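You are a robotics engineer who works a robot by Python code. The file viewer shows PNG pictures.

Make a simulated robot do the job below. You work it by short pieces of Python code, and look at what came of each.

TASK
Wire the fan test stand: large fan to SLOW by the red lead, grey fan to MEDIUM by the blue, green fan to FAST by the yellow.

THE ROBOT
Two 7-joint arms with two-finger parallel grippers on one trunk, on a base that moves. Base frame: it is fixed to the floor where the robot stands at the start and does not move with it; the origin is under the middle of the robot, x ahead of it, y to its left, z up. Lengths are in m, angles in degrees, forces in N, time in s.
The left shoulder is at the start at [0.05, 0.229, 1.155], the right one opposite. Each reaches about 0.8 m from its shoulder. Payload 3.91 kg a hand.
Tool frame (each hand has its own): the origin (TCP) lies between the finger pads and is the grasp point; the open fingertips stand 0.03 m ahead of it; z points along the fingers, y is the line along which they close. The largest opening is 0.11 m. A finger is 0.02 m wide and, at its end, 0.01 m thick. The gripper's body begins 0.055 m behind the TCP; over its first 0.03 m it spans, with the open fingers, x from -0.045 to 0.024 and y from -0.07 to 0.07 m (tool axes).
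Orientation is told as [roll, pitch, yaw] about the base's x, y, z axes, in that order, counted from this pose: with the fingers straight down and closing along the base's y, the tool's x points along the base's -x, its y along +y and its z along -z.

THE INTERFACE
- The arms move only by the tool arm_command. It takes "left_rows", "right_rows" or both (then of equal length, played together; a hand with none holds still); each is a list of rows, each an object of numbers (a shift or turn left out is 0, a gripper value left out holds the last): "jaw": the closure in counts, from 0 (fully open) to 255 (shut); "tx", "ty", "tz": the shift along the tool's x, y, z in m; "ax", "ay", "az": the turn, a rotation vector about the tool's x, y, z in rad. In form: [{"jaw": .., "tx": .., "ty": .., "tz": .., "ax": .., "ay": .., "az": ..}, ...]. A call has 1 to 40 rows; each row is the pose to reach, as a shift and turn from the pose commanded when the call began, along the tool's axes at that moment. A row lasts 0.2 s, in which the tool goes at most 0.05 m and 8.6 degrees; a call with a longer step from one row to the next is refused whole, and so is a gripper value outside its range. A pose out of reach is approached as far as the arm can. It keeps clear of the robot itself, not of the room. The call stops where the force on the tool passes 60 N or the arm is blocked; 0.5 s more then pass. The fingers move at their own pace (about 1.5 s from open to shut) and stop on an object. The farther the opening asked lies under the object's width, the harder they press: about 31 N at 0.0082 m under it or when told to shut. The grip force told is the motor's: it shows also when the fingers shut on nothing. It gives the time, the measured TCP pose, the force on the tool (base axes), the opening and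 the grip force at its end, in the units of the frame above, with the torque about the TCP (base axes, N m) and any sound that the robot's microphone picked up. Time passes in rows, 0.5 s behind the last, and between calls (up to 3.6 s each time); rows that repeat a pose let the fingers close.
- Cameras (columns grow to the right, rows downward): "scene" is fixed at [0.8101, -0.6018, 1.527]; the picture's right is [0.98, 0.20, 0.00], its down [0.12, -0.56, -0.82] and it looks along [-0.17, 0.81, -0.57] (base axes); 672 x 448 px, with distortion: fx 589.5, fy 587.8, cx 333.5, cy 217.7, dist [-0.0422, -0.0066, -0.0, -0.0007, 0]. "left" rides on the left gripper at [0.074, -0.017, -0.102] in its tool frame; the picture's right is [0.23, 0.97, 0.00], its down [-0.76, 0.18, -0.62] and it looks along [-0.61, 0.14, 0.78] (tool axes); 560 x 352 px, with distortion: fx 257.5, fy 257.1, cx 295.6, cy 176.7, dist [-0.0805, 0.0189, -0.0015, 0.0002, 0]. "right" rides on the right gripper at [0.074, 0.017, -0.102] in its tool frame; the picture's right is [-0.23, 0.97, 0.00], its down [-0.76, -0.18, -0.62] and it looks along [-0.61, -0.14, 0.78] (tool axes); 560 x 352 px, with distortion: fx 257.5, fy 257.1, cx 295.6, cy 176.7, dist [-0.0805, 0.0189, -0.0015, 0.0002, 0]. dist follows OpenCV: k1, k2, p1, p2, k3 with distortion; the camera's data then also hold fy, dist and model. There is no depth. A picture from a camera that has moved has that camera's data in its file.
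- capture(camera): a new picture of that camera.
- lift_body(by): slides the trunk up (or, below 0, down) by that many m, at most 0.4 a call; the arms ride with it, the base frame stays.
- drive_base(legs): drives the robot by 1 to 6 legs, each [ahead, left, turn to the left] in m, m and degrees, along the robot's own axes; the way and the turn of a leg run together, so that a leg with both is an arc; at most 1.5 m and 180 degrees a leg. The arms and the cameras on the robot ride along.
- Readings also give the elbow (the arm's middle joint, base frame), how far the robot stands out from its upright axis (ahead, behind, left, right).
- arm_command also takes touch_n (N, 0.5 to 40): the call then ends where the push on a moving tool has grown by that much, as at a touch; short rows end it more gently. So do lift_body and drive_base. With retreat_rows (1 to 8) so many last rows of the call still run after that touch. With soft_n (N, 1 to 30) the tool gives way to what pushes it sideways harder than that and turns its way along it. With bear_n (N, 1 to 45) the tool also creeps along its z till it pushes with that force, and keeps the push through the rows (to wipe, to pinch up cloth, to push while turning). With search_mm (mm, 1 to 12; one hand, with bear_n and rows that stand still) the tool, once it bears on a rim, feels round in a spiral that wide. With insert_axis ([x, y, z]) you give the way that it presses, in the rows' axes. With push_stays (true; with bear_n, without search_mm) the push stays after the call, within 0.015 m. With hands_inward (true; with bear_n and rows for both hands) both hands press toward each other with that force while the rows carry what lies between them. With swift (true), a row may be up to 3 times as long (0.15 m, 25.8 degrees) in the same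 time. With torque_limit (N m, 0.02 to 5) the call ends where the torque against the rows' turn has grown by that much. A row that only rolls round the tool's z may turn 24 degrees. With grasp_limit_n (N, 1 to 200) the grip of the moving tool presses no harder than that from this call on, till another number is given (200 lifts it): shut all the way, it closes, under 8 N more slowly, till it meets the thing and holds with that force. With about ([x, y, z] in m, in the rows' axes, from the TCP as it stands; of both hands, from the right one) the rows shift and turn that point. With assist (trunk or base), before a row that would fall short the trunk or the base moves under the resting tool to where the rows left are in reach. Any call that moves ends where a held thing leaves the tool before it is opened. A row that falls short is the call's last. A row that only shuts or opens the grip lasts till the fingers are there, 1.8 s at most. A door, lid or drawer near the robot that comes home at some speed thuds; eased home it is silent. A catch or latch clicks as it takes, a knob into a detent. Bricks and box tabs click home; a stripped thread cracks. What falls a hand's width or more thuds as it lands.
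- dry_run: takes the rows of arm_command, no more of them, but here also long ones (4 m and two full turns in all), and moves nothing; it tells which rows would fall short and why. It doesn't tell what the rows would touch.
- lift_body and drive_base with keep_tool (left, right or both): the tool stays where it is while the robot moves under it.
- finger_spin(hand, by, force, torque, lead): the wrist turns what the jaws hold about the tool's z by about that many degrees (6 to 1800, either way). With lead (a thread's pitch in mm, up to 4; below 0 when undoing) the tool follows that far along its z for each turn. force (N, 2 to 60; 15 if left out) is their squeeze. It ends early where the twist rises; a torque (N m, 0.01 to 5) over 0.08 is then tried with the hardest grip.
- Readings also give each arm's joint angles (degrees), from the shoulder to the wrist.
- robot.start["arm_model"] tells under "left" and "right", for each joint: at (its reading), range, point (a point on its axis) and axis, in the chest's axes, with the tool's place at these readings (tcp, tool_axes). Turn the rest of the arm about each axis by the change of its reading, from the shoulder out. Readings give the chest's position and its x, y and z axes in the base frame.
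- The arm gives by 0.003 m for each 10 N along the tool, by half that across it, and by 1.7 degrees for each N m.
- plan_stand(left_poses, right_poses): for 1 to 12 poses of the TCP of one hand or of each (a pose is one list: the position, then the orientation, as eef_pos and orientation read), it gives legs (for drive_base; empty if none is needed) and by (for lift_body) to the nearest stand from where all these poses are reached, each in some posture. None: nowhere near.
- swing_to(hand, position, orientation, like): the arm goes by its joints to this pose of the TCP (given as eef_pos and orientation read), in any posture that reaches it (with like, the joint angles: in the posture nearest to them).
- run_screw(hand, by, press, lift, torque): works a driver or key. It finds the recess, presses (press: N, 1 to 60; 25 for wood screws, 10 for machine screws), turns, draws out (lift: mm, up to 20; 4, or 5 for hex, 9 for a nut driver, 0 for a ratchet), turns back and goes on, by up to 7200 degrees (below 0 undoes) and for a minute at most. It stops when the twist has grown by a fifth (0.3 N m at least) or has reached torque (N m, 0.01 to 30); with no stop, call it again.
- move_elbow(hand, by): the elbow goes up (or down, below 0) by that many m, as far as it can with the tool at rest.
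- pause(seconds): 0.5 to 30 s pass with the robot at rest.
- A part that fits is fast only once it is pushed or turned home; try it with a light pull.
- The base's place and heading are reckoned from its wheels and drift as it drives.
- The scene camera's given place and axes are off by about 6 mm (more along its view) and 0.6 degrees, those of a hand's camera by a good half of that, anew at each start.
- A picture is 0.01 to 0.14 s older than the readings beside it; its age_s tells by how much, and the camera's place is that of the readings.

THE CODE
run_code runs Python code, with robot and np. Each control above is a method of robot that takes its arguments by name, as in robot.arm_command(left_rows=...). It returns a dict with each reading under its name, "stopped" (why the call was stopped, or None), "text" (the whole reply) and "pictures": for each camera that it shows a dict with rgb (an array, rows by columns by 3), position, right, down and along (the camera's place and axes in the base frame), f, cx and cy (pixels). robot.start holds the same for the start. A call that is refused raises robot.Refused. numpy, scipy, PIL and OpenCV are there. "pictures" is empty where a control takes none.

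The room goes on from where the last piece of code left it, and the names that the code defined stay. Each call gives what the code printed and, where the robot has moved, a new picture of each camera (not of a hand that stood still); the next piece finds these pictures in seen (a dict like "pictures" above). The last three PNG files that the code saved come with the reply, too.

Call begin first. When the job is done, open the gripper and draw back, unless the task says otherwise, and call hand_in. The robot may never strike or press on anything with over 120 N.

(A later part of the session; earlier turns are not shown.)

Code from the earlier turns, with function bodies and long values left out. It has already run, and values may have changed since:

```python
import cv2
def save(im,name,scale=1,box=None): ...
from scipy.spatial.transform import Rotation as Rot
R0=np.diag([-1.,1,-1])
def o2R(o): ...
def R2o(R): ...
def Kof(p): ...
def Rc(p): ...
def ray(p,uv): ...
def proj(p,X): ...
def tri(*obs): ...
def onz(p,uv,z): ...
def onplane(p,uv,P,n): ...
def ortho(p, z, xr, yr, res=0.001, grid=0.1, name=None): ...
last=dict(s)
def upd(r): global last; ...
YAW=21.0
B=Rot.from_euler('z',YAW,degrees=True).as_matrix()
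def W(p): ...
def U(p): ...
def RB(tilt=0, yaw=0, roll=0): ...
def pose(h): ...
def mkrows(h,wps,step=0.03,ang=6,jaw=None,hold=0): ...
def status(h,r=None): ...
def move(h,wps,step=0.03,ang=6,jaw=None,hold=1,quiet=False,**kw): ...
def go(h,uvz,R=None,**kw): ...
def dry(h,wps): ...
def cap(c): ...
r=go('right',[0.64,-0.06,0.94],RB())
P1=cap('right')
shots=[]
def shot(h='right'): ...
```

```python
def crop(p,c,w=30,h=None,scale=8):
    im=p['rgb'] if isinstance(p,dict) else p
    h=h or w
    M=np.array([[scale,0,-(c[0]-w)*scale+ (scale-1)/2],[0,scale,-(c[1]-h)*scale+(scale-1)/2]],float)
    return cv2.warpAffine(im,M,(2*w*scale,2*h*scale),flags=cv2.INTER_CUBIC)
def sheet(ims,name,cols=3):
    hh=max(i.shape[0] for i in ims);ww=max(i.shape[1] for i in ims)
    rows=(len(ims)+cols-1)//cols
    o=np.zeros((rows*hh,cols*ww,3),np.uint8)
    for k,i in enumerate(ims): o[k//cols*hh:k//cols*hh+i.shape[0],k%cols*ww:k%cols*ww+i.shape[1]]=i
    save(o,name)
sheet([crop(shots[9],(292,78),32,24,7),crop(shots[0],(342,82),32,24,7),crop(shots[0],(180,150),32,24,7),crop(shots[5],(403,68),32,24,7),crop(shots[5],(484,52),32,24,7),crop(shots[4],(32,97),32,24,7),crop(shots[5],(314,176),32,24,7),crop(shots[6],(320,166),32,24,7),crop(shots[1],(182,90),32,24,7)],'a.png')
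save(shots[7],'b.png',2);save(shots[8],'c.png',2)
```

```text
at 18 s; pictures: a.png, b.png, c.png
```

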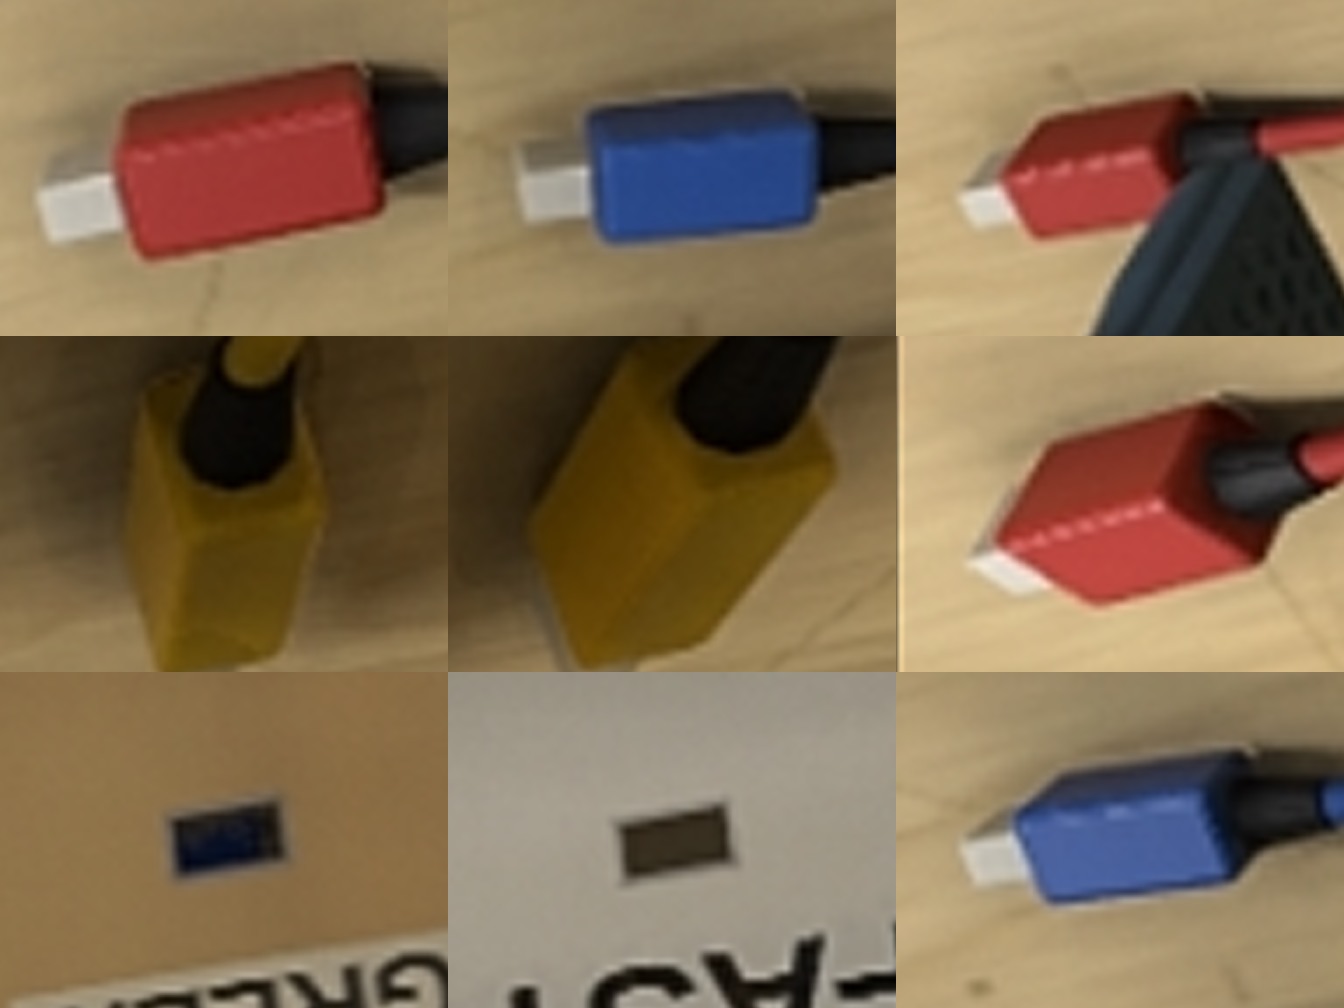

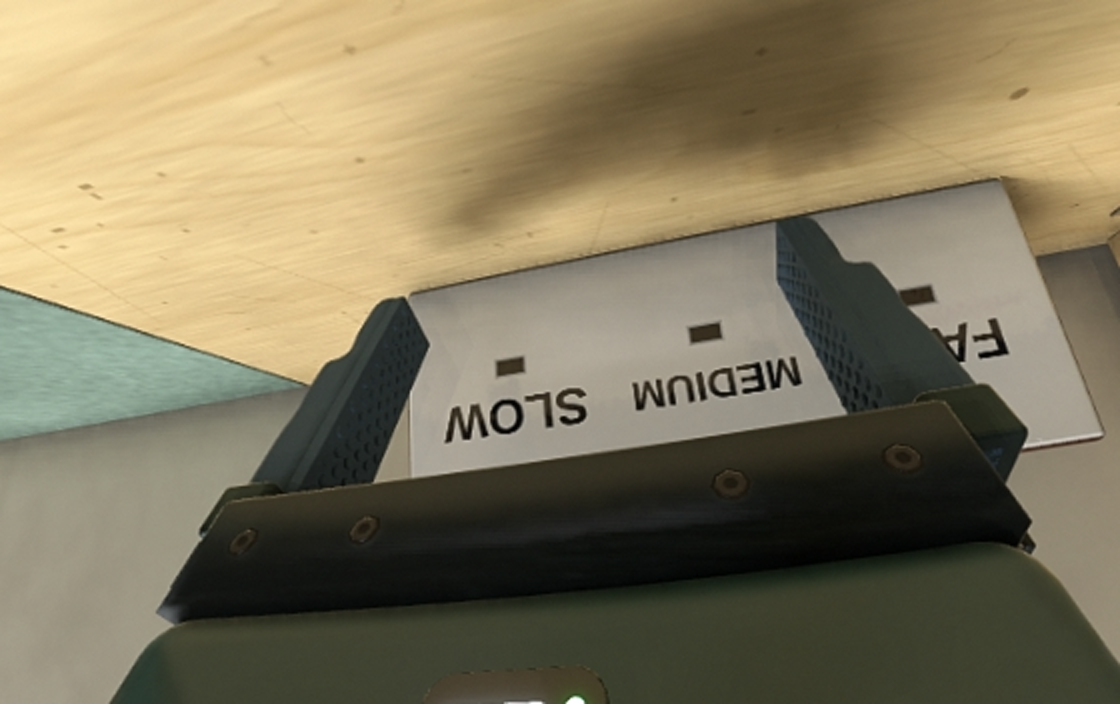

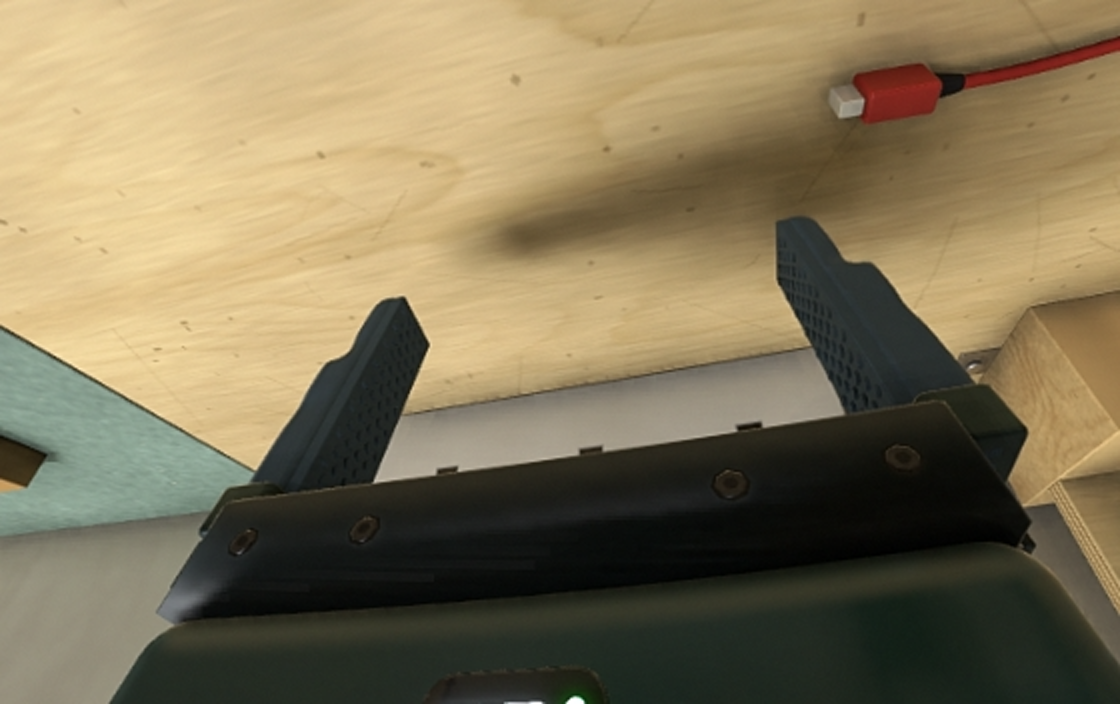

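```python
for uvz,R in [([0.70,-0.15,0.93],RB(0,-45)),([0.69,-0.17,0.92],RB(0,-90)),([0.68,-0.22,0.92],RB(15,-90)),([0.66,-0.10,0.93],RB(10,-90)),([0.69,-0.18,0.905],RB(0,-20))]:
    go('right',uvz,R);shot()
save(shots[11],'a.png',2);save(shots[13],'b.png',2);save(shots[14],'c.png',2)
```

```text
right t 19.7 uvz [ 0.7014 -0.15    0.9282] o [  0.1  -0.1 -45.2] F [-0.8  0.3  0.3] T [ 0.   -0.02  0.  ] open 0.1103 ff 0.1 q [103.1, 31.5, -121.0, 70.9, -70.8, 71.6, -101.4]
  >> right joints allow a turn about the tool's z of: [280.0, -70.0]
right t 21.7 uvz [ 0.6903 -0.1707  0.9188] o [  0.    0.  -89.7] F [ 0.6 -0.3  0.5] T [-0.04  0.    0.03] open 0.1103 ff 0.1 q [105.2, 34.4, -124.7, 74.5, -69.9, 69.2, -57.5]
  >> right joints allow a turn about the tool's z of: [230.0, -110.0]
right t 22.7 uvz [ 0.6794 -0.2208  0.9217] o [ -0.1 -15.1 -89.8] F [-0.6 -0.2 -0.2] T [ 0.02  0.02 -0.03] open 0.1103 ff 0.2 q [105.9, 35.4, -126.1, 77.5, -83.1, 76.6, -52.0]
  >> right joints allow a turn about the tool's z of: [220.0, -120.0]
right t 24.3 uvz [ 0.6598 -0.0999  0.9289] o [  0.1  -9.9 -90. ] F [0.  0.1 0.3] T [ 0.01 -0.04 -0.01] open 0.1103 ff 0.0 q [104.8, 26.4, -120.0, 82.1, -79.4, 77.1, -38.8]
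  >> right joints allow a turn about the tool's z of: [210.0, -130.0]
right t 27.1 uvz [ 0.6898 -0.1797  0.9057] o [ -0.2   0.1 -20.1] F [-0.4  0.9  0. ] T [-0.05 -0.01  0.03] open 0.1103 ff 0.0 q [96.9, 37.3, -113.8, 73.0, -78.5, 73.3, -126.9]
  >> right joints allow a turn about the tool's z of: [300.0, -40.0]
at 27 s; pictures: scene, right, a.png, b.png, c.png
```

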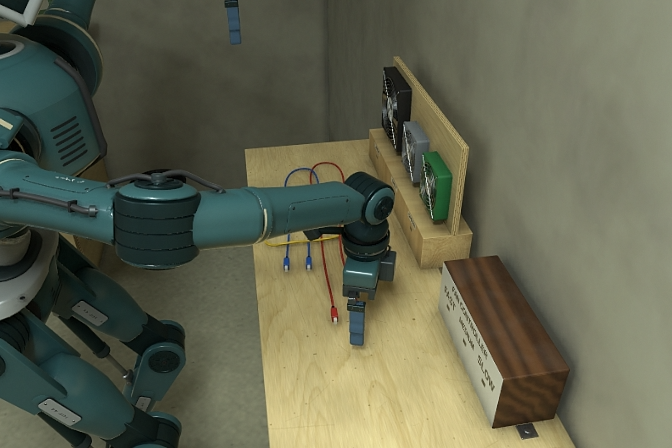

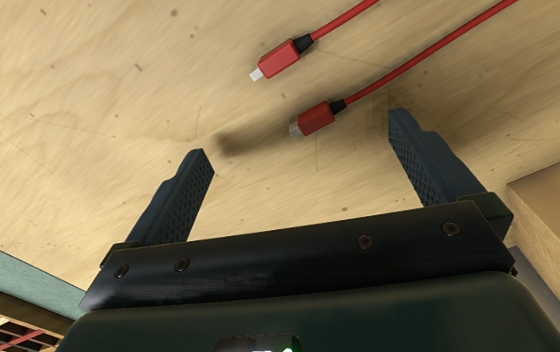

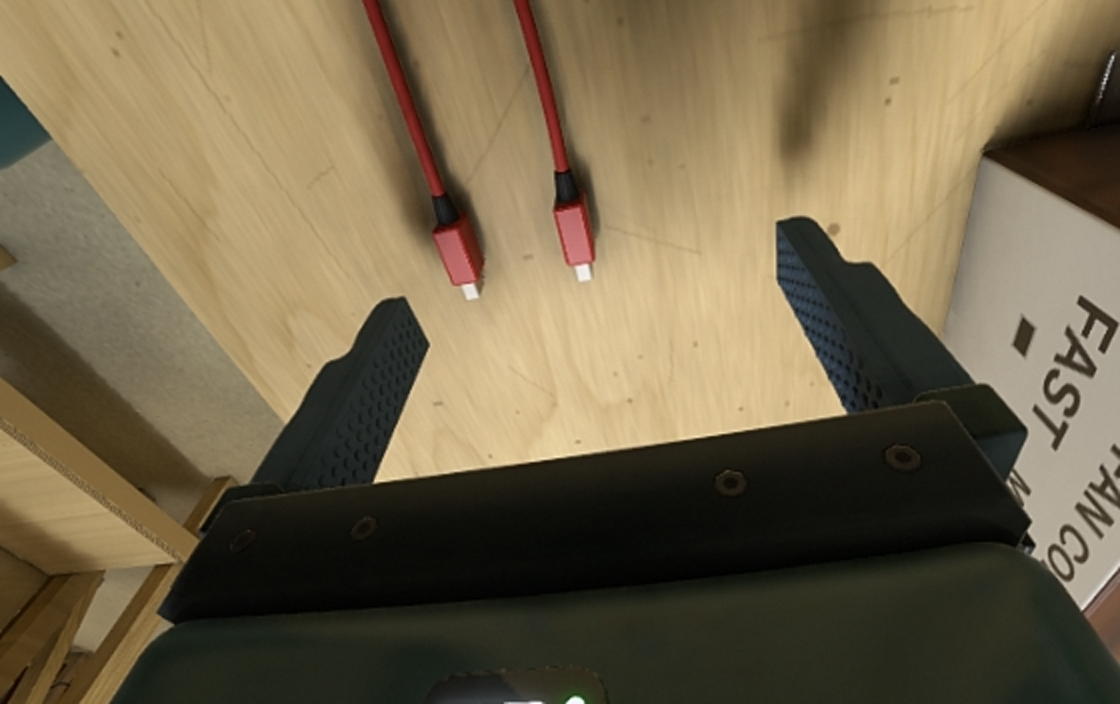

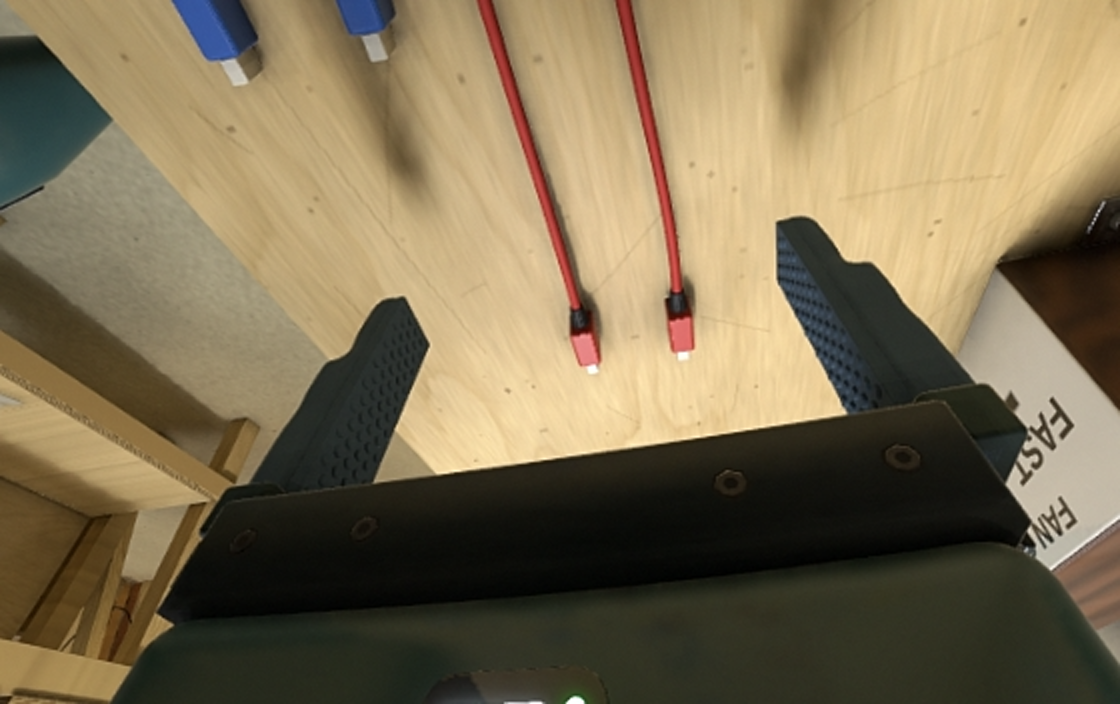

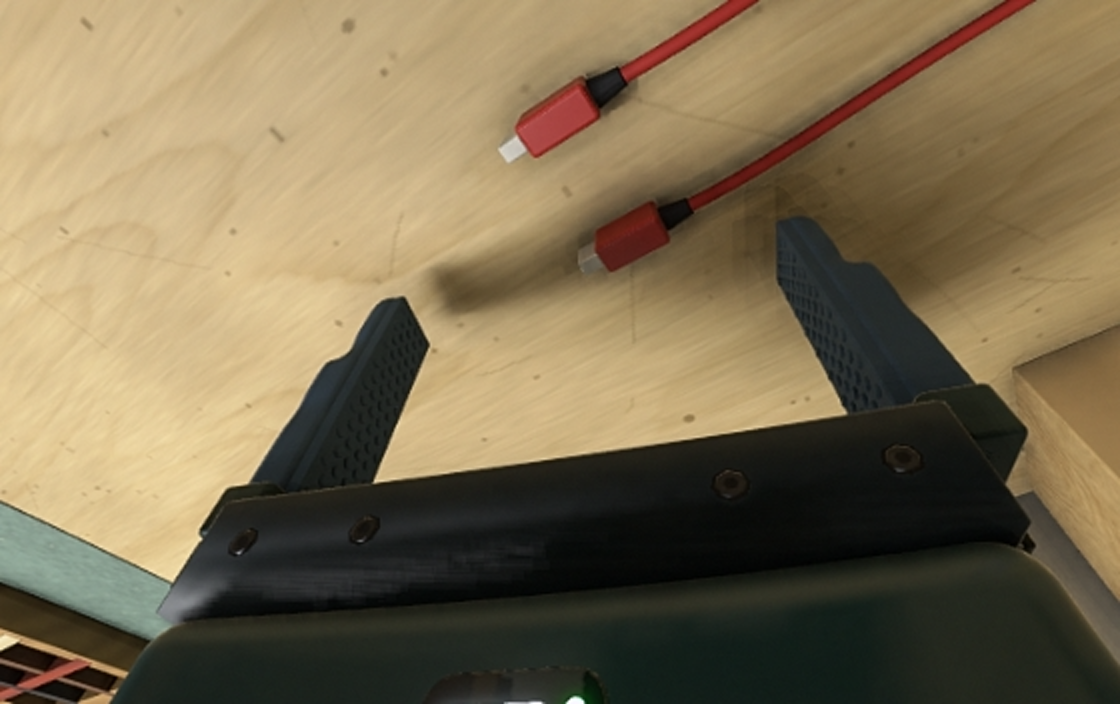

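```python
from scipy.optimize import least_squares
# nominal mount from picture data
def mount(p): return p['R'].T@(p['position']-p['tcp']), p['R'].T@Rc(p)
ms=[mount(p) for p in shots]
print(np.array([m[0] for m in ms]).mean(0),np.array([m[0] for m in ms]).std(0))
Rm0=Rot.from_matrix(np.array([m[1] for m in ms])).mean().as_matrix();tm0=np.array([m[0] for m in ms]).mean(0)
print(Rm0, np.degrees([Rot.from_matrix(Rm0.T@m[1]).magnitude() for m in ms]))
CAL={'right':np.zeros(6),'left':np.zeros(6)}
def fix(p,c=None):
    c=CAL[p['hand']] if c is None else c
    q=dict(p);R=Rc(p);Uo,_,Vt=np.linalg.svd(R);R=Uo@Vt
    q['position']=p['position']+R@c[3:6];R=R@Rot.from_rotvec(c[:3]).as_matrix()
    q['right'],q['down'],q['along']=R.T;return q
gm=np.full((352,560),255,np.uint8)
cv2.fillPoly(gm,[np.array([(70,352),(72,300),(95,245),(125,232),(155,175),(190,143),(208,143),(220,172),(197,235),(415,200),(383,145),(383,103),(408,102),(445,128),(475,180),(500,188),(520,210),(522,275),(555,352)])],0)
def orthoU(p,z,ur,vr,res):
    us=np.arange(ur[1],ur[0],-res);vs=np.arange(vr[1],vr[0],-res)
    X,Y=np.meshgrid(us,vs,indexing='ij')
    P=np.stack([X.ravel(),Y.ravel(),np.full(X.size,z)],1)@B.T
    Xc=(P-p['position'])@Rc(p)
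    uv=proj(p,P).reshape(X.shape+(2,)).astype(np.float32)
    ok=((Xc[:,2]>0.02)&(np.hypot(Xc[:,0],Xc[:,1])<1.6*Xc[:,2])).reshape(X.shape)
    uv[~ok]=-10
    return cv2.remap(p['rgb'],uv[...,0],uv[...,1],cv2.INTER_CUBIC),uv
def matches(shs,z,ur=(0.55,0.81),vr=(-0.45,0.35),res=0.0006,sr=10):
    O=[]
    for p in shs:
        q=fix(p);im,uv=orthoU(q,z,ur,vr,res)
        m=cv2.remap(gm,uv[...,0],uv[...,1],cv2.INTER_NEAREST)
        f=im.astype(float)+1
        rg=f[...,0]/f[...,1];bg=f[...,2]/f[...,1]
        wood=(rg>1.02)&(rg<1.4)&(bg>0.45)&(bg<0.85)
        gx=np.linalg.norm(np.gradient(uv,axis=0),axis=2);gy=np.linalg.norm(np.gradient(uv,axis=1),axis=2)
        m=((m>0)&wood&(np.minimum(gx,gy)>0.4)).astype(np.uint8)
        m=cv2.erode(m,np.ones((29,29),np.uint8))
        g=np.log(cv2.cvtColor(im,cv2.COLOR_RGB2GRAY).astype(np.float32)+5)
        g=cv2.GaussianBlur(g,(0,0),1.2)-cv2.GaussianBlur(g,(0,0),4)
        O.append((g,m,uv))
    M=[];h=11
    for i in range(len(shs)):
        for j in range(i+1,len(shs)):
            m=O[i][1]&O[j][1]
            if m.sum()<200: continue
            pts=cv2.goodFeaturesToTrack(O[i][0],30,0.08,14,mask=m,blockSize=5)
            if pts is None: continue
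            for x,y in pts[:,0].astype(int):
                if min(x,y)<h+sr+1 or y>m.shape[0]-h-sr-2 or x>m.shape[1]-h-sr-2: continue
                c=cv2.matchTemplate(O[j][0][y-h-sr:y+h+sr+1,x-h-sr:x+h+sr+1],O[i][0][y-h:y+h+1,x-h:x+h+1],cv2.TM_CCOEFF_NORMED)
                _,mx,_,(a,b)=cv2.minMaxLoc(c)
                if mx<0.8 or min(a,b)==0 or max(a,b)==2*sr: continue
                da=0.5*(c[b,a-1]-c[b,a+1])/(c[b,a-1]-2*mx+c[b,a+1]);db=0.5*(c[b-1,a]-c[b+1,a])/(c[b-1,a]-2*mx+c[b+1,a])
                uj=cv2.getRectSubPix(O[j][2][...,0].copy(),(1,1),(float(x+a-sr+da),float(y+b-sr+db)))[0,0],cv2.getRectSubPix(O[j][2][...,1].copy(),(1,1),(float(x+a-sr+da),float(y+b-sr+db)))[0,0]
                M.append((i,j,*O[i][2][y,x],*uj))
    return np.array(M)
def undist(p,uv):
    n=cv2.undistortPointsIter(np.array(uv,float).reshape(-1,1,2),Kof(p),np.array(p['dist'],float),None,None,(3,100,1e-10))[:,0]
    return np.c_[n,np.ones(len(n))]
def calib(shs,M,z0,per=True):
    I=M[:,0].astype(int);J=M[:,1].astype(int);ni=undist(shs[0],M[:,2:4]);nj=undist(shs[0],M[:,4:6]);n=len(shs)
    def res(x):
        Ps=[];Rs=[]
        for k,p in enumerate(shs):
            q=fix(p,x[:6]);R=Rc(q);P=q['position']
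            if per:
                d=x[7+6*k:13+6*k];dR=Rot.from_rotvec(d[:3]).as_matrix();R=dR@R;P=p['tcp']+dR@(P-p['tcp'])+d[3:]
            Ps.append(P);Rs.append(R)
        Ps=np.array(Ps);Rs=np.array(Rs)
        d=np.einsum('nij,nj->ni',Rs[I],ni);X=Ps[I]+d*((x[6]-Ps[I,2])/d[:,2])[:,None]
        c=np.einsum('nji,nj->ni',Rs[J],X-Ps[J]);e=(c[:,:2]/c[:,2:]-nj[:,:2])*257
        r=[e.ravel()/0.5,x[:3]/0.008,x[3:6]/0.004]
        if per: r.append((x[7:].reshape(-1,6)/np.array([.0012]*3+[.0003]*3)).ravel())
        return np.concatenate(r)
    x0=np.r_[CAL[shs[0]['hand']],z0,np.zeros(6*n if per else 0)]
    o=least_squares(res,x0,loss='soft_l1',x_scale=0.001)
    e=o.fun[:2*len(M)]*0.5
    print('n',len(M),'med',np.median(abs(e)),'rot deg',np.degrees(o.x[:3]),'t mm',o.x[3:6]*1e3,'z',o.x[6])
    if per: print('per-shot sd',np.degrees(o.x[7:].reshape(-1,6)[:,:3].std(0)),o.x[7:].reshape(-1,6)[:,3:].std(0)*1e3)
    return o.x
ZT=0.85
for it in range(3):
    M=matches(shots,ZT,sr=14 if it==0 else 8)
    x=calib(shots,M,ZT,per=False);x=calib(shots,M,ZT);CAL['right']=x[:6];ZT=x[6]
```

```text
[ 0.074   0.017  -0.1021] [0.0006 0.0007 0.001 ]
[[-0.2273 -0.7614 -0.6072]
 [ 0.9738 -0.178  -0.1413]
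 [-0.0005 -0.6234  0.7819]] [0.1404 0.1294 0.0879 0.0535 0.1177 0.1686 0.0873 0.1752 0.1566 0.179  0.1695 0.2046 0.1183 0.2032 0.0923]
n 217 med 1.1840425363572156 rot deg [ 0.2989 -0.6642 -0.5047] t mm [ 3.3714 -0.1564 -4.0854] z 0.8618461749398152
n 217 med 0.09086638276471444 rot deg [ 0.435  -0.4087 -0.5476] t mm [ 2.3859 -0.9361 -4.67  ] z 0.861039666217587
per-shot sd [0.0221 0.0309 0.0203] [0.4361 0.5942 0.5643]
code10:22: RuntimeWarning: overflow encountered in cast
  uv=proj(p,P).reshape(X.shape+(2,)).astype(np.float32)
n 570 med 1.103549826637152 rot deg [ 0.5313 -0.5182 -0.6836] t mm [ 3.227  -0.9931 -3.849 ] z 0.860392814749451
n 570 med 0.09688706498929497 rot deg [ 0.3453 -0.3842 -0.525 ] t mm [ 2.3578 -1.1989 -4.6941] z 0.8609460151136662
per-shot sd [0.0307 0.0477 0.0301] [0.4737 0.5684 0.6424]
n 570 med 1.091713309202954 rot deg [ 0.5165 -0.5187 -0.6878] t mm [ 3.2073 -1.1654 -3.8217] z 0.8603169497787112
n 570 med 0.09525463490665578 rot deg [ 0.3392 -0.3644 -0.518 ] t mm [ 2.2478 -1.2491 -4.7187] z 0.8608963921369077
per-shot sd [0.0288 0.0427 0.0294] [0.4707 0.5736 0.6461]
at 27 s; pictures: none, as the robot has not moved
```

```python
r=robot.capture(camera='right');print(r['text']);print(last['right_eef_pos'],last['right_orientation'])
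def toolcam(h='right',c=None):
    p=dict(shots[0]);p['position']=tm0.copy();p['right'],p['down'],p['along']=Rm0.T;return fix(p,c)
for c in (np.zeros(6),None):
    print(proj(toolcam(c=c),[[0.01,-0.055,0.03],[-0.01,-0.055,0.03],[0.01,0.055,0.03],[-0.01,0.055,0.03]]))
sheet([crop(shots[9],(203,165),30,30,10),crop(shots[9],(398,128),30,30,10)],'a.png',2)
F=[fix(p) for p in shots]
def sockc(p,guess,w=12):
    g=cv2.cvtColor(p['rgb'],cv2.COLOR_RGB2GRAY).astype(np.float32)
    c=crop(g,guess,w,w,8);bg=np.median(c);lo=np.percentile(c[c.shape[0]//2-16:c.shape[0]//2+16,c.shape[1]//2-16:c.shape[1]//2+16],50)
    m=(c<(bg+lo)/2).astype(np.uint8);n,lab,st,ce=cv2.connectedComponentsWithStats(m)
    k=lab[w*8,w*8];ys,xs=np.nonzero(lab==k)
    pts=np.c_[(xs-3.5)/8+guess[0]-w,(ys-3.5)/8+guess[1]-w]
    return pts
obs={'GREEN':[(4,(318,183)),(5,(314,176))],'GREY':[(3,(309,183)),(4,(467,156)),(5,(503,143))],'LARGE':[(3,(472,154))],
 'FAST':[(4,(119,216)),(5,(78,215)),(6,(320,166)),(3,(45,229)),(11,(512,168))],'MEDIUM':[(4,(66,225)),(6,(226,183)),(7,(352,166))],'SLOW':[(6,(145,198)),(7,(255,183)),(4,(19,233))]}
for k,o in obs.items():
    cs=[(F[i],sockc(F[i],g).mean(0)) for i,g in o]
    if len(cs)>1:
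        X,e=tri(*cs);print(k,U(X),e)
```

```text
taken
[0.7084, 0.0794, 0.9057] [-0.2, 0.1, 0.9]
[[202.5494 141.8723]
 [216.1434 167.9553]
 [390.841  101.8813]
 [391.1815 133.6844]]
[[203.8378 145.687 ]
 [216.804  170.8858]
 [386.1204 108.7342]
 [386.744  139.2847]]
GREEN [0.8213 0.0046 0.9004] [array([-0.8,  0.1]), array([ 1. , -0.1])]
GREY [0.8162 0.1357 0.9018] [array([0.2, 0.1]), array([-0.8, -0.5]), array([0.6, 0.6])]
FAST [ 0.8182 -0.2101  0.9023] [array([-0.9, -0.4]), array([1.2, 0.9]), array([-0.4, -0.2]), array([0.5, 0.2]), array([-1.2, -0.4])]
MEDIUM [ 0.8188 -0.2842  0.9025] [array([-0.4, -0.3]), array([ 0.9, -0. ]), array([-0.6,  0.4])]
SLOW [ 0.8198 -0.3579  0.9035] [array([-1.7, -1.8]), array([1.2, 1.6]), array([0.4, 0.4])]
at 27 s; pictures: a.png
```

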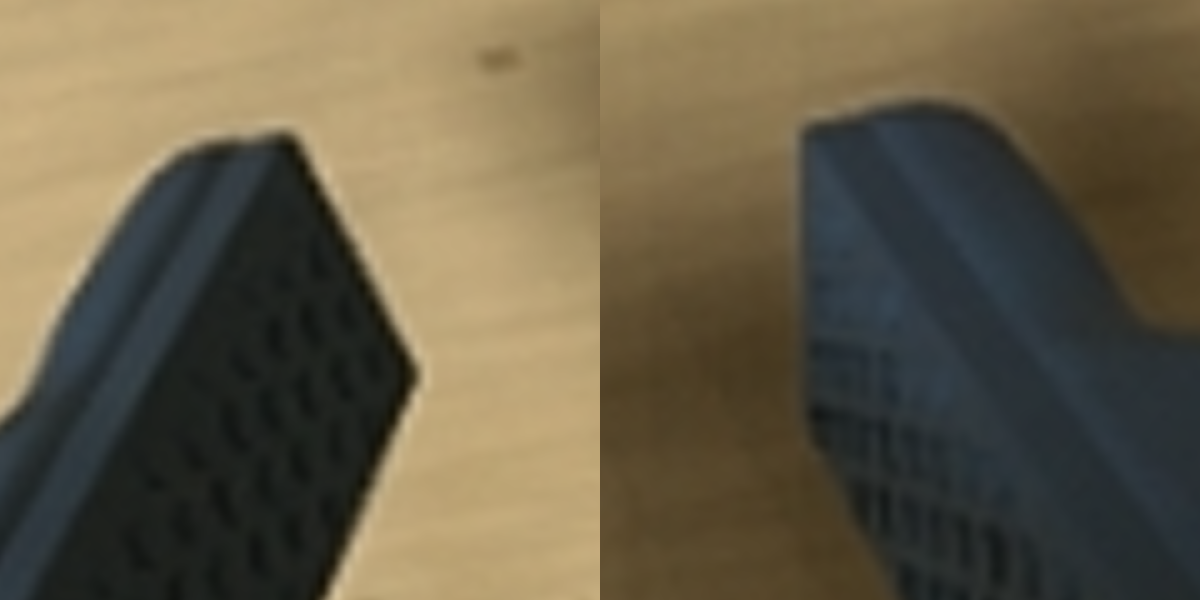

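```python
for i in range(3):
    p=cap('right');r=upd(robot.pause(seconds=0.5));P,R=pose('right')
    print(p['position'],p['along'],P,last['right_orientation'],R.T@(p['position']-P),last['time'])
print(shots[-1]['position'],shots[-1]['tcp'])
print(seen['right']['position'])
print(r.keys())
```

```text
[0.6348 0.0967 1.0093] [ 0.6072 -0.1338 -0.7832] [0.7085 0.0792 0.9057] [-0.2, 0.1, 0.7] [ 0.0737  0.018  -0.1035] 27.6
[0.6341 0.098  1.0083] [ 0.6067 -0.1368 -0.7831] [0.7085 0.0793 0.9058] [-0.2, 0.1, 0.7] [ 0.0743  0.0193 -0.1024] 28.1
[0.6341 0.0981 1.0084] [ 0.6068 -0.137  -0.783 ] [0.7085 0.0792 0.9058] [-0.2, 0.1, 0.7] [ 0.0743  0.0194 -0.1025] 28.6
[0.6348 0.0967 1.0093] [0.7084 0.0794 0.9057]
[0.6348 0.0967 1.0093]
dict_keys(['stopped', 'text', 'time', 'left_eef_pos', 'left_orientation', 'left_force', 'left_mean force', 'left_ft_torque', 'left_opening', 'left_finger_force', 'left_joint angles', 'left_elbow', 'right_eef_pos', 'right_orientation', 'right_force', 'right_mean force', 'right_ft_torque', 'right_opening', 'right_finger_force', 'right_joint angles', 'right_elbow', 'trunk travel left (down, up)', 'robot x, y, heading', 'stands out', 'chest position', 'chest axes', 'pictures'])
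at 29 s; pictures: scene
```

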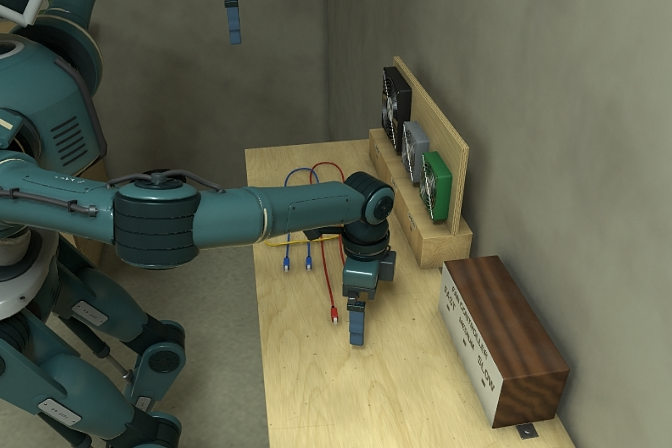

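```python
TIPPX=np.array([(201.6,147.6),(214.6,172.2),(387.9,110.3),(388.4,141.5)])
def camfrom(p,c,d=None):
    # camera from TCP reading & camera reading averaged, mount correction c, per-shot correction d
    q=dict(p)
    Ra=Rot.from_matrix([p['R']@Rm0,Rc(p)]).mean().as_matrix()
    q['position']=0.5*(p['position']+p['tcp']+p['R']@tm0);q['right'],q['down'],q['along']=Ra.T
    q=fix(q,c)
    if d is not None:
        dR=Rot.from_rotvec(d[:3]).as_matrix();q['position']=q['position']+d[3:];q['right'],q['down'],q['along']=(dR@Rc(q)).T
    return q
sob=[(k,i,sockc(shots[i],g).mean(0)) for k,o in obs.items() for i,g in o]
names=list(obs)
def bundle(shs,M,sob):
    I=M[:,0].astype(int);J=M[:,1].astype(int);ni=undist(shs[0],M[:,2:4]);nj=undist(shs[0],M[:,4:6]);n=len(shs)
    base=[camfrom(p,np.zeros(6)) for p in shs];P0=np.array([q['position'] for q in base]);Rr=np.array([Rc(q) for q in base])
    sn=undist(shs[0],[o[2] for o in sob]);si=np.array([o[1] for o in sob]);sk=np.array([names.index(o[0]) for o in sob]);tn=undist(shs[0],TIPPX)
    def res(x):
        c=x[:6];z=x[6];tz,tw=x[7:9];S=x[9:27].reshape(6,3);d=x[27:].reshape(n,6)
        dc=Rot.from_rotvec(c[:3]).as_matrix()
        Ps=P0+Rr@c[3:6]+d[:,3:];Rs=Rot.from_rotvec(d[:,:3]).as_matrix()@Rr@dc
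        dd=np.einsum('nij,nj->ni',Rs[I],ni);X=Ps[I]+dd*((z-Ps[I,2])/dd[:,2])[:,None]
        cc=np.einsum('nji,nj->ni',Rs[J],X-Ps[J]);e=(cc[:,:2]/cc[:,2:]-nj[:,:2])*257
        cc=np.einsum('nji,nj->ni',Rs[si],S[sk]@B.T-Ps[si]);e2=(cc[:,:2]/cc[:,2:]-sn[:,:2])*257
        T=np.array([[tw,-0.05515,tz],[-tw,-0.05515,tz],[tw,0.05515,tz],[-tw,0.05515,tz]])
        cc=(T-(tm0+Rm0@c[3:6]))@(Rm0@dc);e3=(cc[:,:2]/cc[:,2:]-tn[:,:2])*257
        return np.concatenate([e.ravel()/0.4,e2.ravel()/0.3,e3.ravel()/0.4,c[:3]/0.008,c[3:]/0.004,[(tz-0.03)/0.001,(tw-0.01)/0.001],(d/np.array([.0015]*3+[.0005]*3)).ravel(),[(S[2,0]-S[1,0])/0.0005]])
    S0_=np.array([[0.819,v,0.902] for v in (0.004,0.136,0.27,-0.21,-0.284,-0.358)])
    o=least_squares(res,np.r_[CAL['right'],ZT,0.03,0.01,S0_.ravel(),np.zeros(6*n)],loss='soft_l1',x_scale=0.001)
    x=o.x;k=2*len(M)
    print('med',np.median(abs(o.fun[:k]))*0.4,'sock',np.abs(o.fun[k:k+2*len(sob)]).max()*0.3,'tips',o.fun[k+2*len(sob):k+2*len(sob)+8]*0.4)
    print('rot',np.degrees(x[:3]),'t',x[3:6]*1e3,'z',x[6],'tip',x[7:9]);d=x[27:].reshape(n,6);print('sd',np.degrees(d[:,:3].std(0)),d[:,3:].std(0)*1e3)
    return x
x=bundle(shots,M,sob);CAL['right']=x[:6];ZT=x[6]
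SOCK={k:x[9+3*i:12+3*i] for i,k in enumerate(names)};print(SOCK)
F=[camfrom(p,x[:6],x[27+6*i:33+6*i]) for i,p in enumerate(shots)]
for k,i,g in [('GREEN',5,(314,176)),('FAST',6,(320,166)),('MEDIUM',7,(352,166)),('SLOW',7,(255,183)),('GREY',3,(309,183))]:
    pts=sockc(shots[i],g)[::3];X=np.array([U(onplane(F[i],q,W(SOCK[k]),B[:,0])) for q in pts]);print(k,'w,h mm',X[:,1:].std(0)*np.sqrt(12)*1e3)
```

```text
med 0.08802337237000174 sock 3.99722068530473 tips [ 0.2311  0.1312  0.5238  0.9641 -0.2133  0.001  -0.2309 -0.2658]
rot [ 0.3255 -0.3317 -0.5322] t [ 2.3248 -1.0673 -4.4381] z 0.8608892340978371 tip [0.0272 0.01  ]
sd [0.0238 0.0608 0.0433] [0.4009 0.5004 0.3067]
{'GREEN': array([0.8158, 0.0052, 0.9028]), 'GREY': array([0.8146, 0.1351, 0.9028]), 'LARGE': array([0.8146, 0.2907, 0.9023]), 'FAST': array([ 0.8181, -0.2093,  0.9027]), 'MEDIUM': array([ 0.8185, -0.2841,  0.9028]), 'SLOW': array([ 0.8193, -0.3587,  0.9031])}
GREEN w,h mm [11.024   5.9282]
FAST w,h mm [11.4621  6.2772]
MEDIUM w,h mm [11.3555  6.1771]
SLOW w,h mm [11.2959  6.3528]
GREY w,h mm [10.9222  5.9983]
at 29 s; pictures: none, as the robot has not moved
```

```python
def colscore(im,col):
    f=im.astype(np.float32)+3;r,g,b=f[...,0],f[...,1],f[...,2]
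    if col=='red': return (r-g)/(r+g)-0.27
    if col=='blue': return (b-r)/(b+r)-0.05
    if col=='yellow': return (g-b)/(g+b)-0.45
def blob(p,c,col,w=28,sc=6):
    im=crop(p,c,w,w,sc);m=(colscore(im,col)>0).astype(np.uint8)
    m&=(im.max(2)>45).astype(np.uint8)
    m=cv2.morphologyEx(m,cv2.MORPH_OPEN,np.ones((2*sc+1,2*sc+1),np.uint8))
    n,lab=cv2.connectedComponents(m);k=lab[w*sc,w*sc]
    if k==0: return None
    cs,_=cv2.findContours((lab==k).astype(np.uint8),cv2.RETR_EXTERNAL,cv2.CHAIN_APPROX_NONE)
    pts=cs[0][::4,0].astype(float);return (pts-(sc-1)/2)/sc+np.array(c)-w
sg=np.array([[a,b,c] for a in(-1,1) for b in(-1,1) for c in(-1,1)],float)
def boxpts(c,dims,R,ch=0.0):
    h=np.array(dims)/2
    if ch==0: L=sg*h
    else: L=np.concatenate([sg*(h-ch*(1-np.eye(3)[k])) for k in range(3)])
    return np.array(c)+L@R.T
def hulldist(uv,pts):
    H=uv[cv2.convexHull(uv.astype(np.float32),returnPoints=False)[:,0]]
    e=np.roll(H,-1,0)-H;n=np.c_[e[:,1],-e[:,0]];n/=np.linalg.norm(n,axis=1)[:,None]+1e-12
    if np.dot(n[0],H[0]-H.mean(0))<0:n=-n
    return np.max(np.einsum('pkj,kj->pk',pts[:,None]-H[None],n),1)
def Rplug(yaw,pitch,roll): return B@Rot.from_euler('ZYX',[yaw,pitch,roll],degrees=True).as_matrix()
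def views(F,uvz,col,marg=14):
    V=[]
    for i,p in enumerate(F):
        Xc=(W(uvz)-p['position'])@Rc(p)
        if Xc[2]<0.02 or np.hypot(Xc[0],Xc[1])>1.4*Xc[2]: continue
        c=proj(p,W(uvz))
        if not(marg<c[0]<560-marg and marg<c[1]<352-marg): continue
        c=np.round(c).astype(int)
        if gm[c[1]-10:c[1]+10,c[0]-10:c[0]+10].min()==0: continue
        b=blob(p,tuple(c),col)
        if b is not None and len(b)>20: V.append((i,p,b))
    return V
def fitplug(V,x0,dims=None):
    def res(x):
        R=Rplug(*x[3:6]*1000);d=x[6:9] if dims is None else dims
        P=boxpts(W(x[:3]),d,R,0.001)
        return np.concatenate([hulldist(proj(p,P),b) for i,p,b in V])
    x0=np.array(x0,float);x0[3:6]/=1000
    o=least_squares(res,x0 if dims is None else x0[:6],loss='soft_l1',f_scale=0.4,x_scale=0.001)
    x=o.x.copy();x[3:6]*=1000
    print(len(V),'views',[v[0] for v in V],'med',np.median(abs(o.fun)),x);return x
g1=U(onz(F[11],(229,126),0.87));g2=U(onz(F[11],(287,116),0.87));print(g1,g2)
xr1=fitplug(views(F,g1,'red'),[*g1,-90,0,0,0.022,0.011,0.016])
xr2=fitplug(views(F,g2,'red'),[*g2,-90,0,0,0.022,0.011,0.016])
edges=[(a,b) for a in range(8) for b in range(a+1,8) if np.abs(sg[a]-sg[b]).sum()==2]
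def wire(p,boxes,c=None,w=28,sc=8):
    if c is None: c=tuple(np.round(proj(p,boxes[0].mean(0))).astype(int))
    im=np.ascontiguousarray(crop(p,c,w,w,sc))
    for P in boxes:
        uv=(proj(p,P)-np.array(c)+w)*sc+(sc-1)/2
        for a,b in edges: cv2.line(im,tuple(np.round(uv[a]).astype(int)),tuple(np.round(uv[b]).astype(int)),(0,255,0),1)
    return im
def plugboxes(x,dims,tip):
    R=Rplug(*x[3:6]);c=W(x[:3]);return [boxpts(c,dims,R),boxpts(c+R[:,0]*(dims[0]+tip[0])/2,tip,R)]
sheet([wire(F[i],plugboxes(xr2,xr2[6:9],(0.008,0.0055,0.0105))) for i in (8,9,11,14,4,10)],'a.png')
```

```text
[ 0.6475 -0.1608  0.87  ] [ 0.6871 -0.1624  0.87  ]
4 views [1, 11, 12, 14] med 0.33756356856259373 [  0.6476  -0.1607   0.8683 -91.9752  -1.0448   2.8879   0.0197   0.0099   0.0119]
7 views [1, 4, 8, 9, 10, 13, 14] med 0.2904305154431721 [  0.6871  -0.1616   0.8686 -90.1276   3.6337  -0.306    0.0199   0.0095   0.013 ]
at 29 s; pictures: a.png
```

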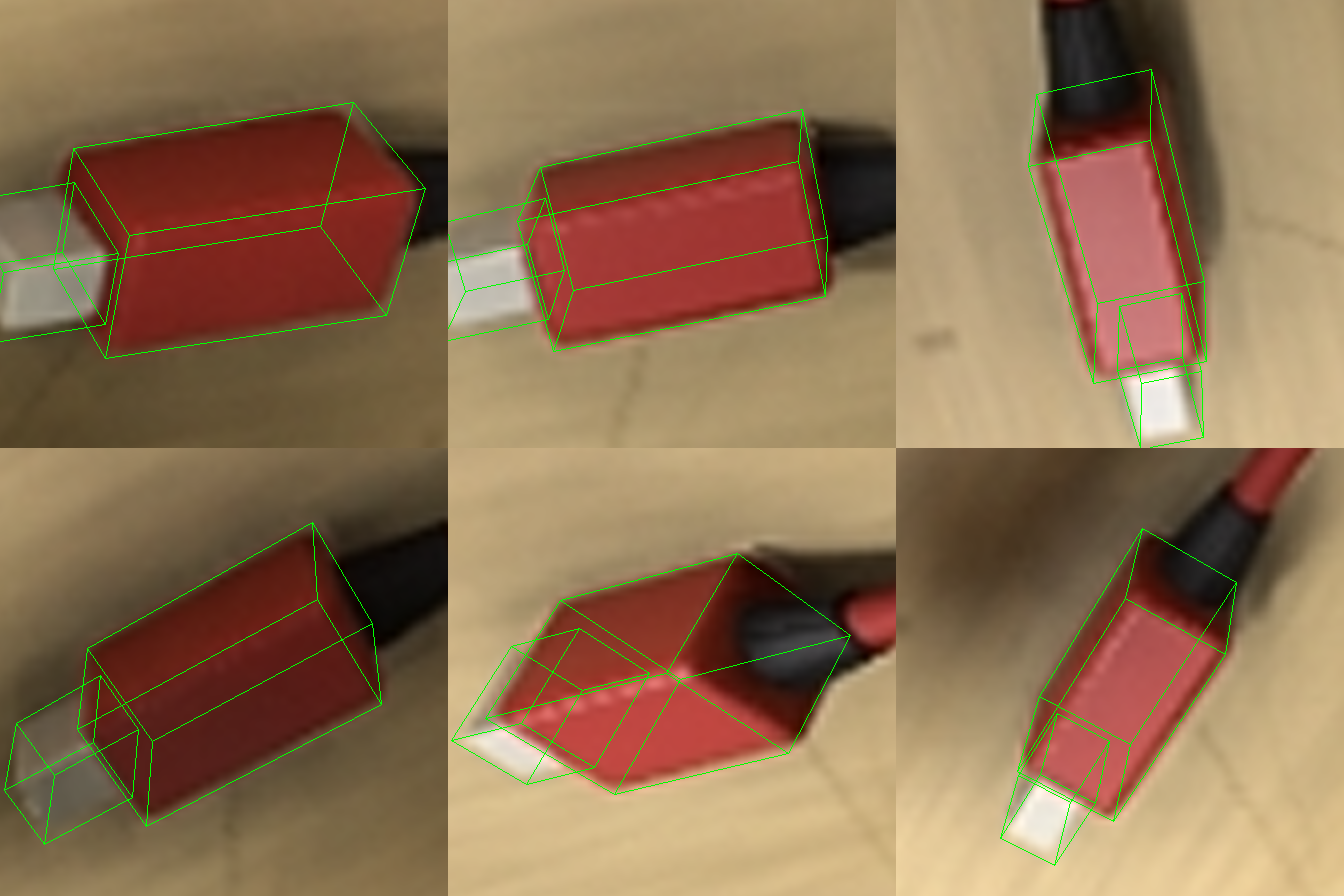

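```python
EST={}
def meas(h): return np.array(last[h+'_eef_pos'],float),o2R(last[h+'_orientation'])
def pose(h):
    if h not in EST: EST[h]=meas(h)+(1,)
    return EST[h][0].copy(),EST[h][1].copy()
def move(h,wps,step=0.03,ang=6,jaw=None,hold=1,quiet=False,**kw):
    rows=mkrows(h,wps,step,ang,jaw,hold)
    assert len(rows)<=40,len(rows)
    r=upd(robot.arm_command(**{h+'_rows':rows},**kw))
    pc=np.array(wps[-1][0],float);Rs=[w[1] for w in wps if w[1] is not None];Rcm=Rs[-1] if Rs else EST[h][1]
    pm,Rm=meas(h);n=EST[h][2]
    if r['stopped'] or any(k in kw for k in('bear_n','soft_n')) or np.linalg.norm(pm-pc)>0.005: EST[h]=(pm,Rm,1)
    elif np.linalg.norm(last[h+'_force'])>3: EST[h]=(pc,Rcm,n)
    else:
        g=1/min(n+1,5);EST[h]=(pc+g*(pm-pc),Rcm@Rot.from_rotvec(g*Rot.from_matrix(Rcm.T@Rm).as_rotvec()).as_matrix(),n+1)
    if not quiet or r['stopped']: status(h,r)
    return r
def status(h,r=None):
    p,R=meas(h)
    print(h[0],'t',last['time'],'uvz',U(p),'o',np.array(last[h+'_orientation'])-[0,0,YAW],'F',np.round(U(last[h+'_force']),1),'T',np.round(U(last[h+'_ft_torque']),2),'open',last[h+'_opening'],'ff',last[h+'_finger_force'],'q',last[h+'_joint angles'])
    if r is not None:
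        if r['stopped']: print('STOPPED',r['stopped'])
        known=('time:','left_','right_','trunk travel','robot x','stands out','chest ','right joints allow','left joints allow')
        for l in r['text'].split('\n'):
            if l.strip() and not l.startswith(known): print('  >>',l)
def J(w): return int(np.clip(round(255*(1-w/0.11)),0,255))
def grip(h,w,n=1,**kw):
    r=upd(robot.arm_command(**{h+'_rows':[{'jaw':J(w)}]*n},**kw));status(h,r);return r
def shot(h='right'):
    p=dict(cap(h));p['tcp'],p['R']=pose(h);p['hand']=h;shots.append(p);return camfrom(p,CAL[h]) if h=='right' else fix(p)
go('right',[0.69,-0.24,0.905],RB(0,-90),jaw=J(0.03))
go('right',[0.69,-0.24,0.896],RB(0,-90))
r=go('right',[0.69,-0.24,0.884],RB(0,-90),step=0.001,touch_n=2.0,hold=0)
r=upd(robot.pause(seconds=0.5));status('right',r);print(r['right_mean force'])
```

```text
r t 31.6 uvz [ 0.6911 -0.2389  0.9052] o [  0.    0.  -89.7] F [-0.3  0.4  0.8] T [ 0.02 -0.02  0.05] open 0.0305 ff 0.1 q [98.3, 42.3, -117.3, 70.6, -76.4, 71.9, -65.5]
r t 32.3 uvz [ 0.6903 -0.2398  0.8953] o [  0.    0.  -89.7] F [-0.4  0.6 -0.3] T [-0.   -0.01 -0.01] open 0.0305 ff 0.0 q [97.2, 42.2, -117.3, 70.3, -76.8, 70.9, -65.6]
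r t 34.7 uvz [ 0.6899 -0.2379  0.8897] o [  0.1   0.1 -90.2] F [-0.3 -0.6  0.1] T [-0.04 -0.    0.01] open 0.0303 ff 0.0 q [96.6, 42.1, -117.3, 70.1, -77.0, 70.4, -65.1]
STOPPED stopped in row 9 (right hand): the force on the tool changed by as much as was asked; the commanded pose now lies on the row's line, as far along as the tool got
  >> stopped in row 9 (right hand): the force on the tool changed by as much as was asked; the commanded pose now lies on the row's line, as far along as the tool got
r t 35.2 uvz [ 0.6901 -0.2402  0.8903] o [  0.1   0.1 -90.2] F [ 0.7  0.1 -0.2] T [-0.01  0.06  0.02] open 0.0307 ff 0.0 q [96.6, 42.2, -117.3, 70.1, -77.0, 70.4, -65.2]
[-0.42, 0.26, -0.04]
at 35 s; pictures: scene, right
```

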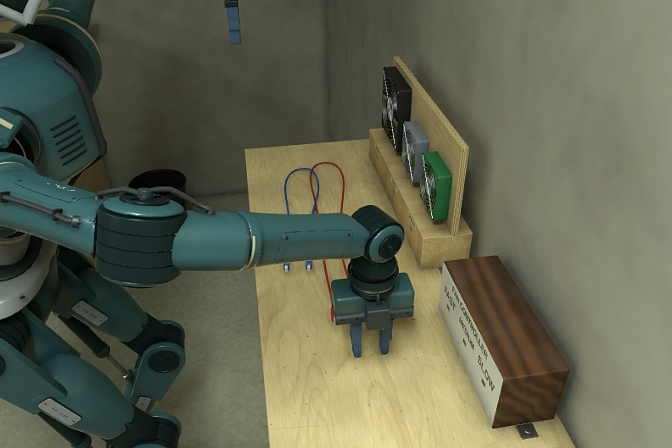

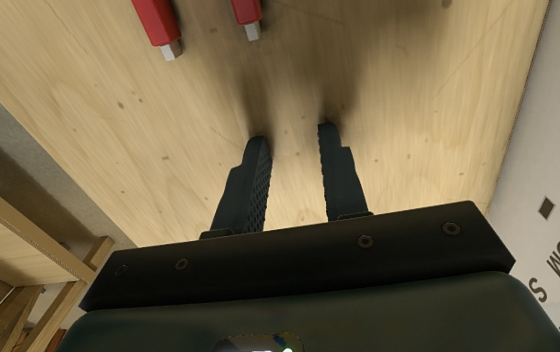

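```python
for z in (0.889,0.888,0.887):
    r=go('right',[0.69,-0.24,z],RB(0,-90),hold=3);print(r['right_mean force'])
    if r['right_mean force'][2]>4: break
go('right',[0.69,-0.24,0.915],RB(0,-90))
```

```text
r t 36.1 uvz [ 0.6905 -0.2407  0.89  ] o [  0.1   0.2 -90.2] F [0.6 1.6 1.6] T [ 0.08  0.   -0.02] open 0.0306 ff 0.1 q [96.5, 42.4, -117.3, 70.0, -76.9, 70.4, -65.4]
[-0.56, 1.4, 2.02]
r t 37.0 uvz [ 0.6904 -0.2406  0.89  ] o [  0.    0.3 -89.8] F [-1.   2.   4.5] T [ 0.04  0.05 -0.04] open 0.0306 ff 0.0 q [96.4, 42.4, -117.2, 70.0, -76.9, 70.4, -65.9]
[-0.44, 2.19, 4.29]
r t 37.8 uvz [ 0.6888 -0.2435  0.9145] o [  0.    0.2 -89.8] F [-0.3 -0.1 -0.2] T [0.02 0.   0.01] open 0.0304 ff 0.1 q [99.1, 43.3, -116.5, 71.4, -76.7, 73.2, -65.5]
at 38 s; pictures: scene, right
```

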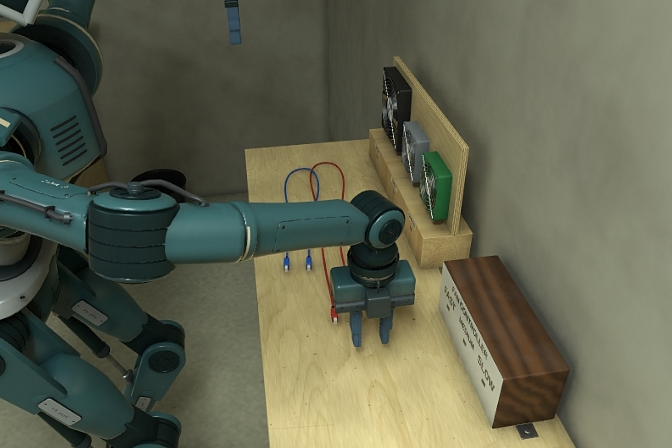

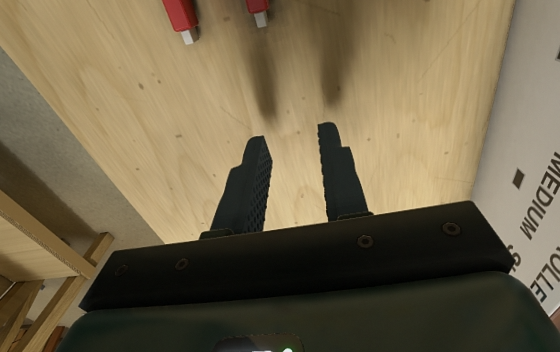

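```python
ZTCP=0.890
go('right',[0.6476,-0.160,0.925],RB(0,-91),jaw=J(0.028))
go('right',[0.6476,-0.160,0.8965],RB(0,-91),step=0.01)
p=shot();save(p,'a.png',4,(200,60,400,260))
for roll in (48,-48):
    print(roll);dry('right',[(W([0.70,-0.38,0.93]),RB(0,0)),(W([0.71,-0.38,0.90]),RB(0,0,roll))])
print(U(RB(0,0,48)[:,2]))
```

```text
r t 39.0 uvz [ 0.6467 -0.1616  0.9258] o [  0.1  -0.4 -90.9] F [ 0.6 -0.6 -0.1] T [-0.01 -0.01 -0.04] open 0.0282 ff 0.1 q [102.3, 41.8, -116.2, 87.9, -80.2, 72.8, -46.4]
r t 39.9 uvz [ 0.6468 -0.1596  0.8952] o [  0.   -0.3 -90.8] F [-1.1  0.5 -0.2] T [0.01 0.04 0.05] open 0.0282 ff 0.1 q [99.7, 40.7, -118.1, 86.6, -81.1, 69.1, -46.5]
48
right hand would fall short: row 12, 13, 14, 15, 16, 17, 18 (row 12: joint 7 at its end (1 is at the shoulder); short by 0.009 m and 4.0 degrees; no clear posture reaches the last pose from here; it does with the base 0.071 m ahead and -0.071 to the left; it does with the tool turned by [-15.0, -21.0, -16.0] degrees about the base axes; with assist the robot looks for a place from which the rows are in reach)
-48
right hand would fall short: row 12, 13 (row 12: joint 7 at its end (1 is at the shoulder); short by 0.009 m and 4.0 degrees; another posture of the arm reaches the last pose; with assist the robot looks for a place from which the rows are in reach)
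[ 0.      0.7431 -0.6691]
at 40 s; pictures: scene, right, a.png
```

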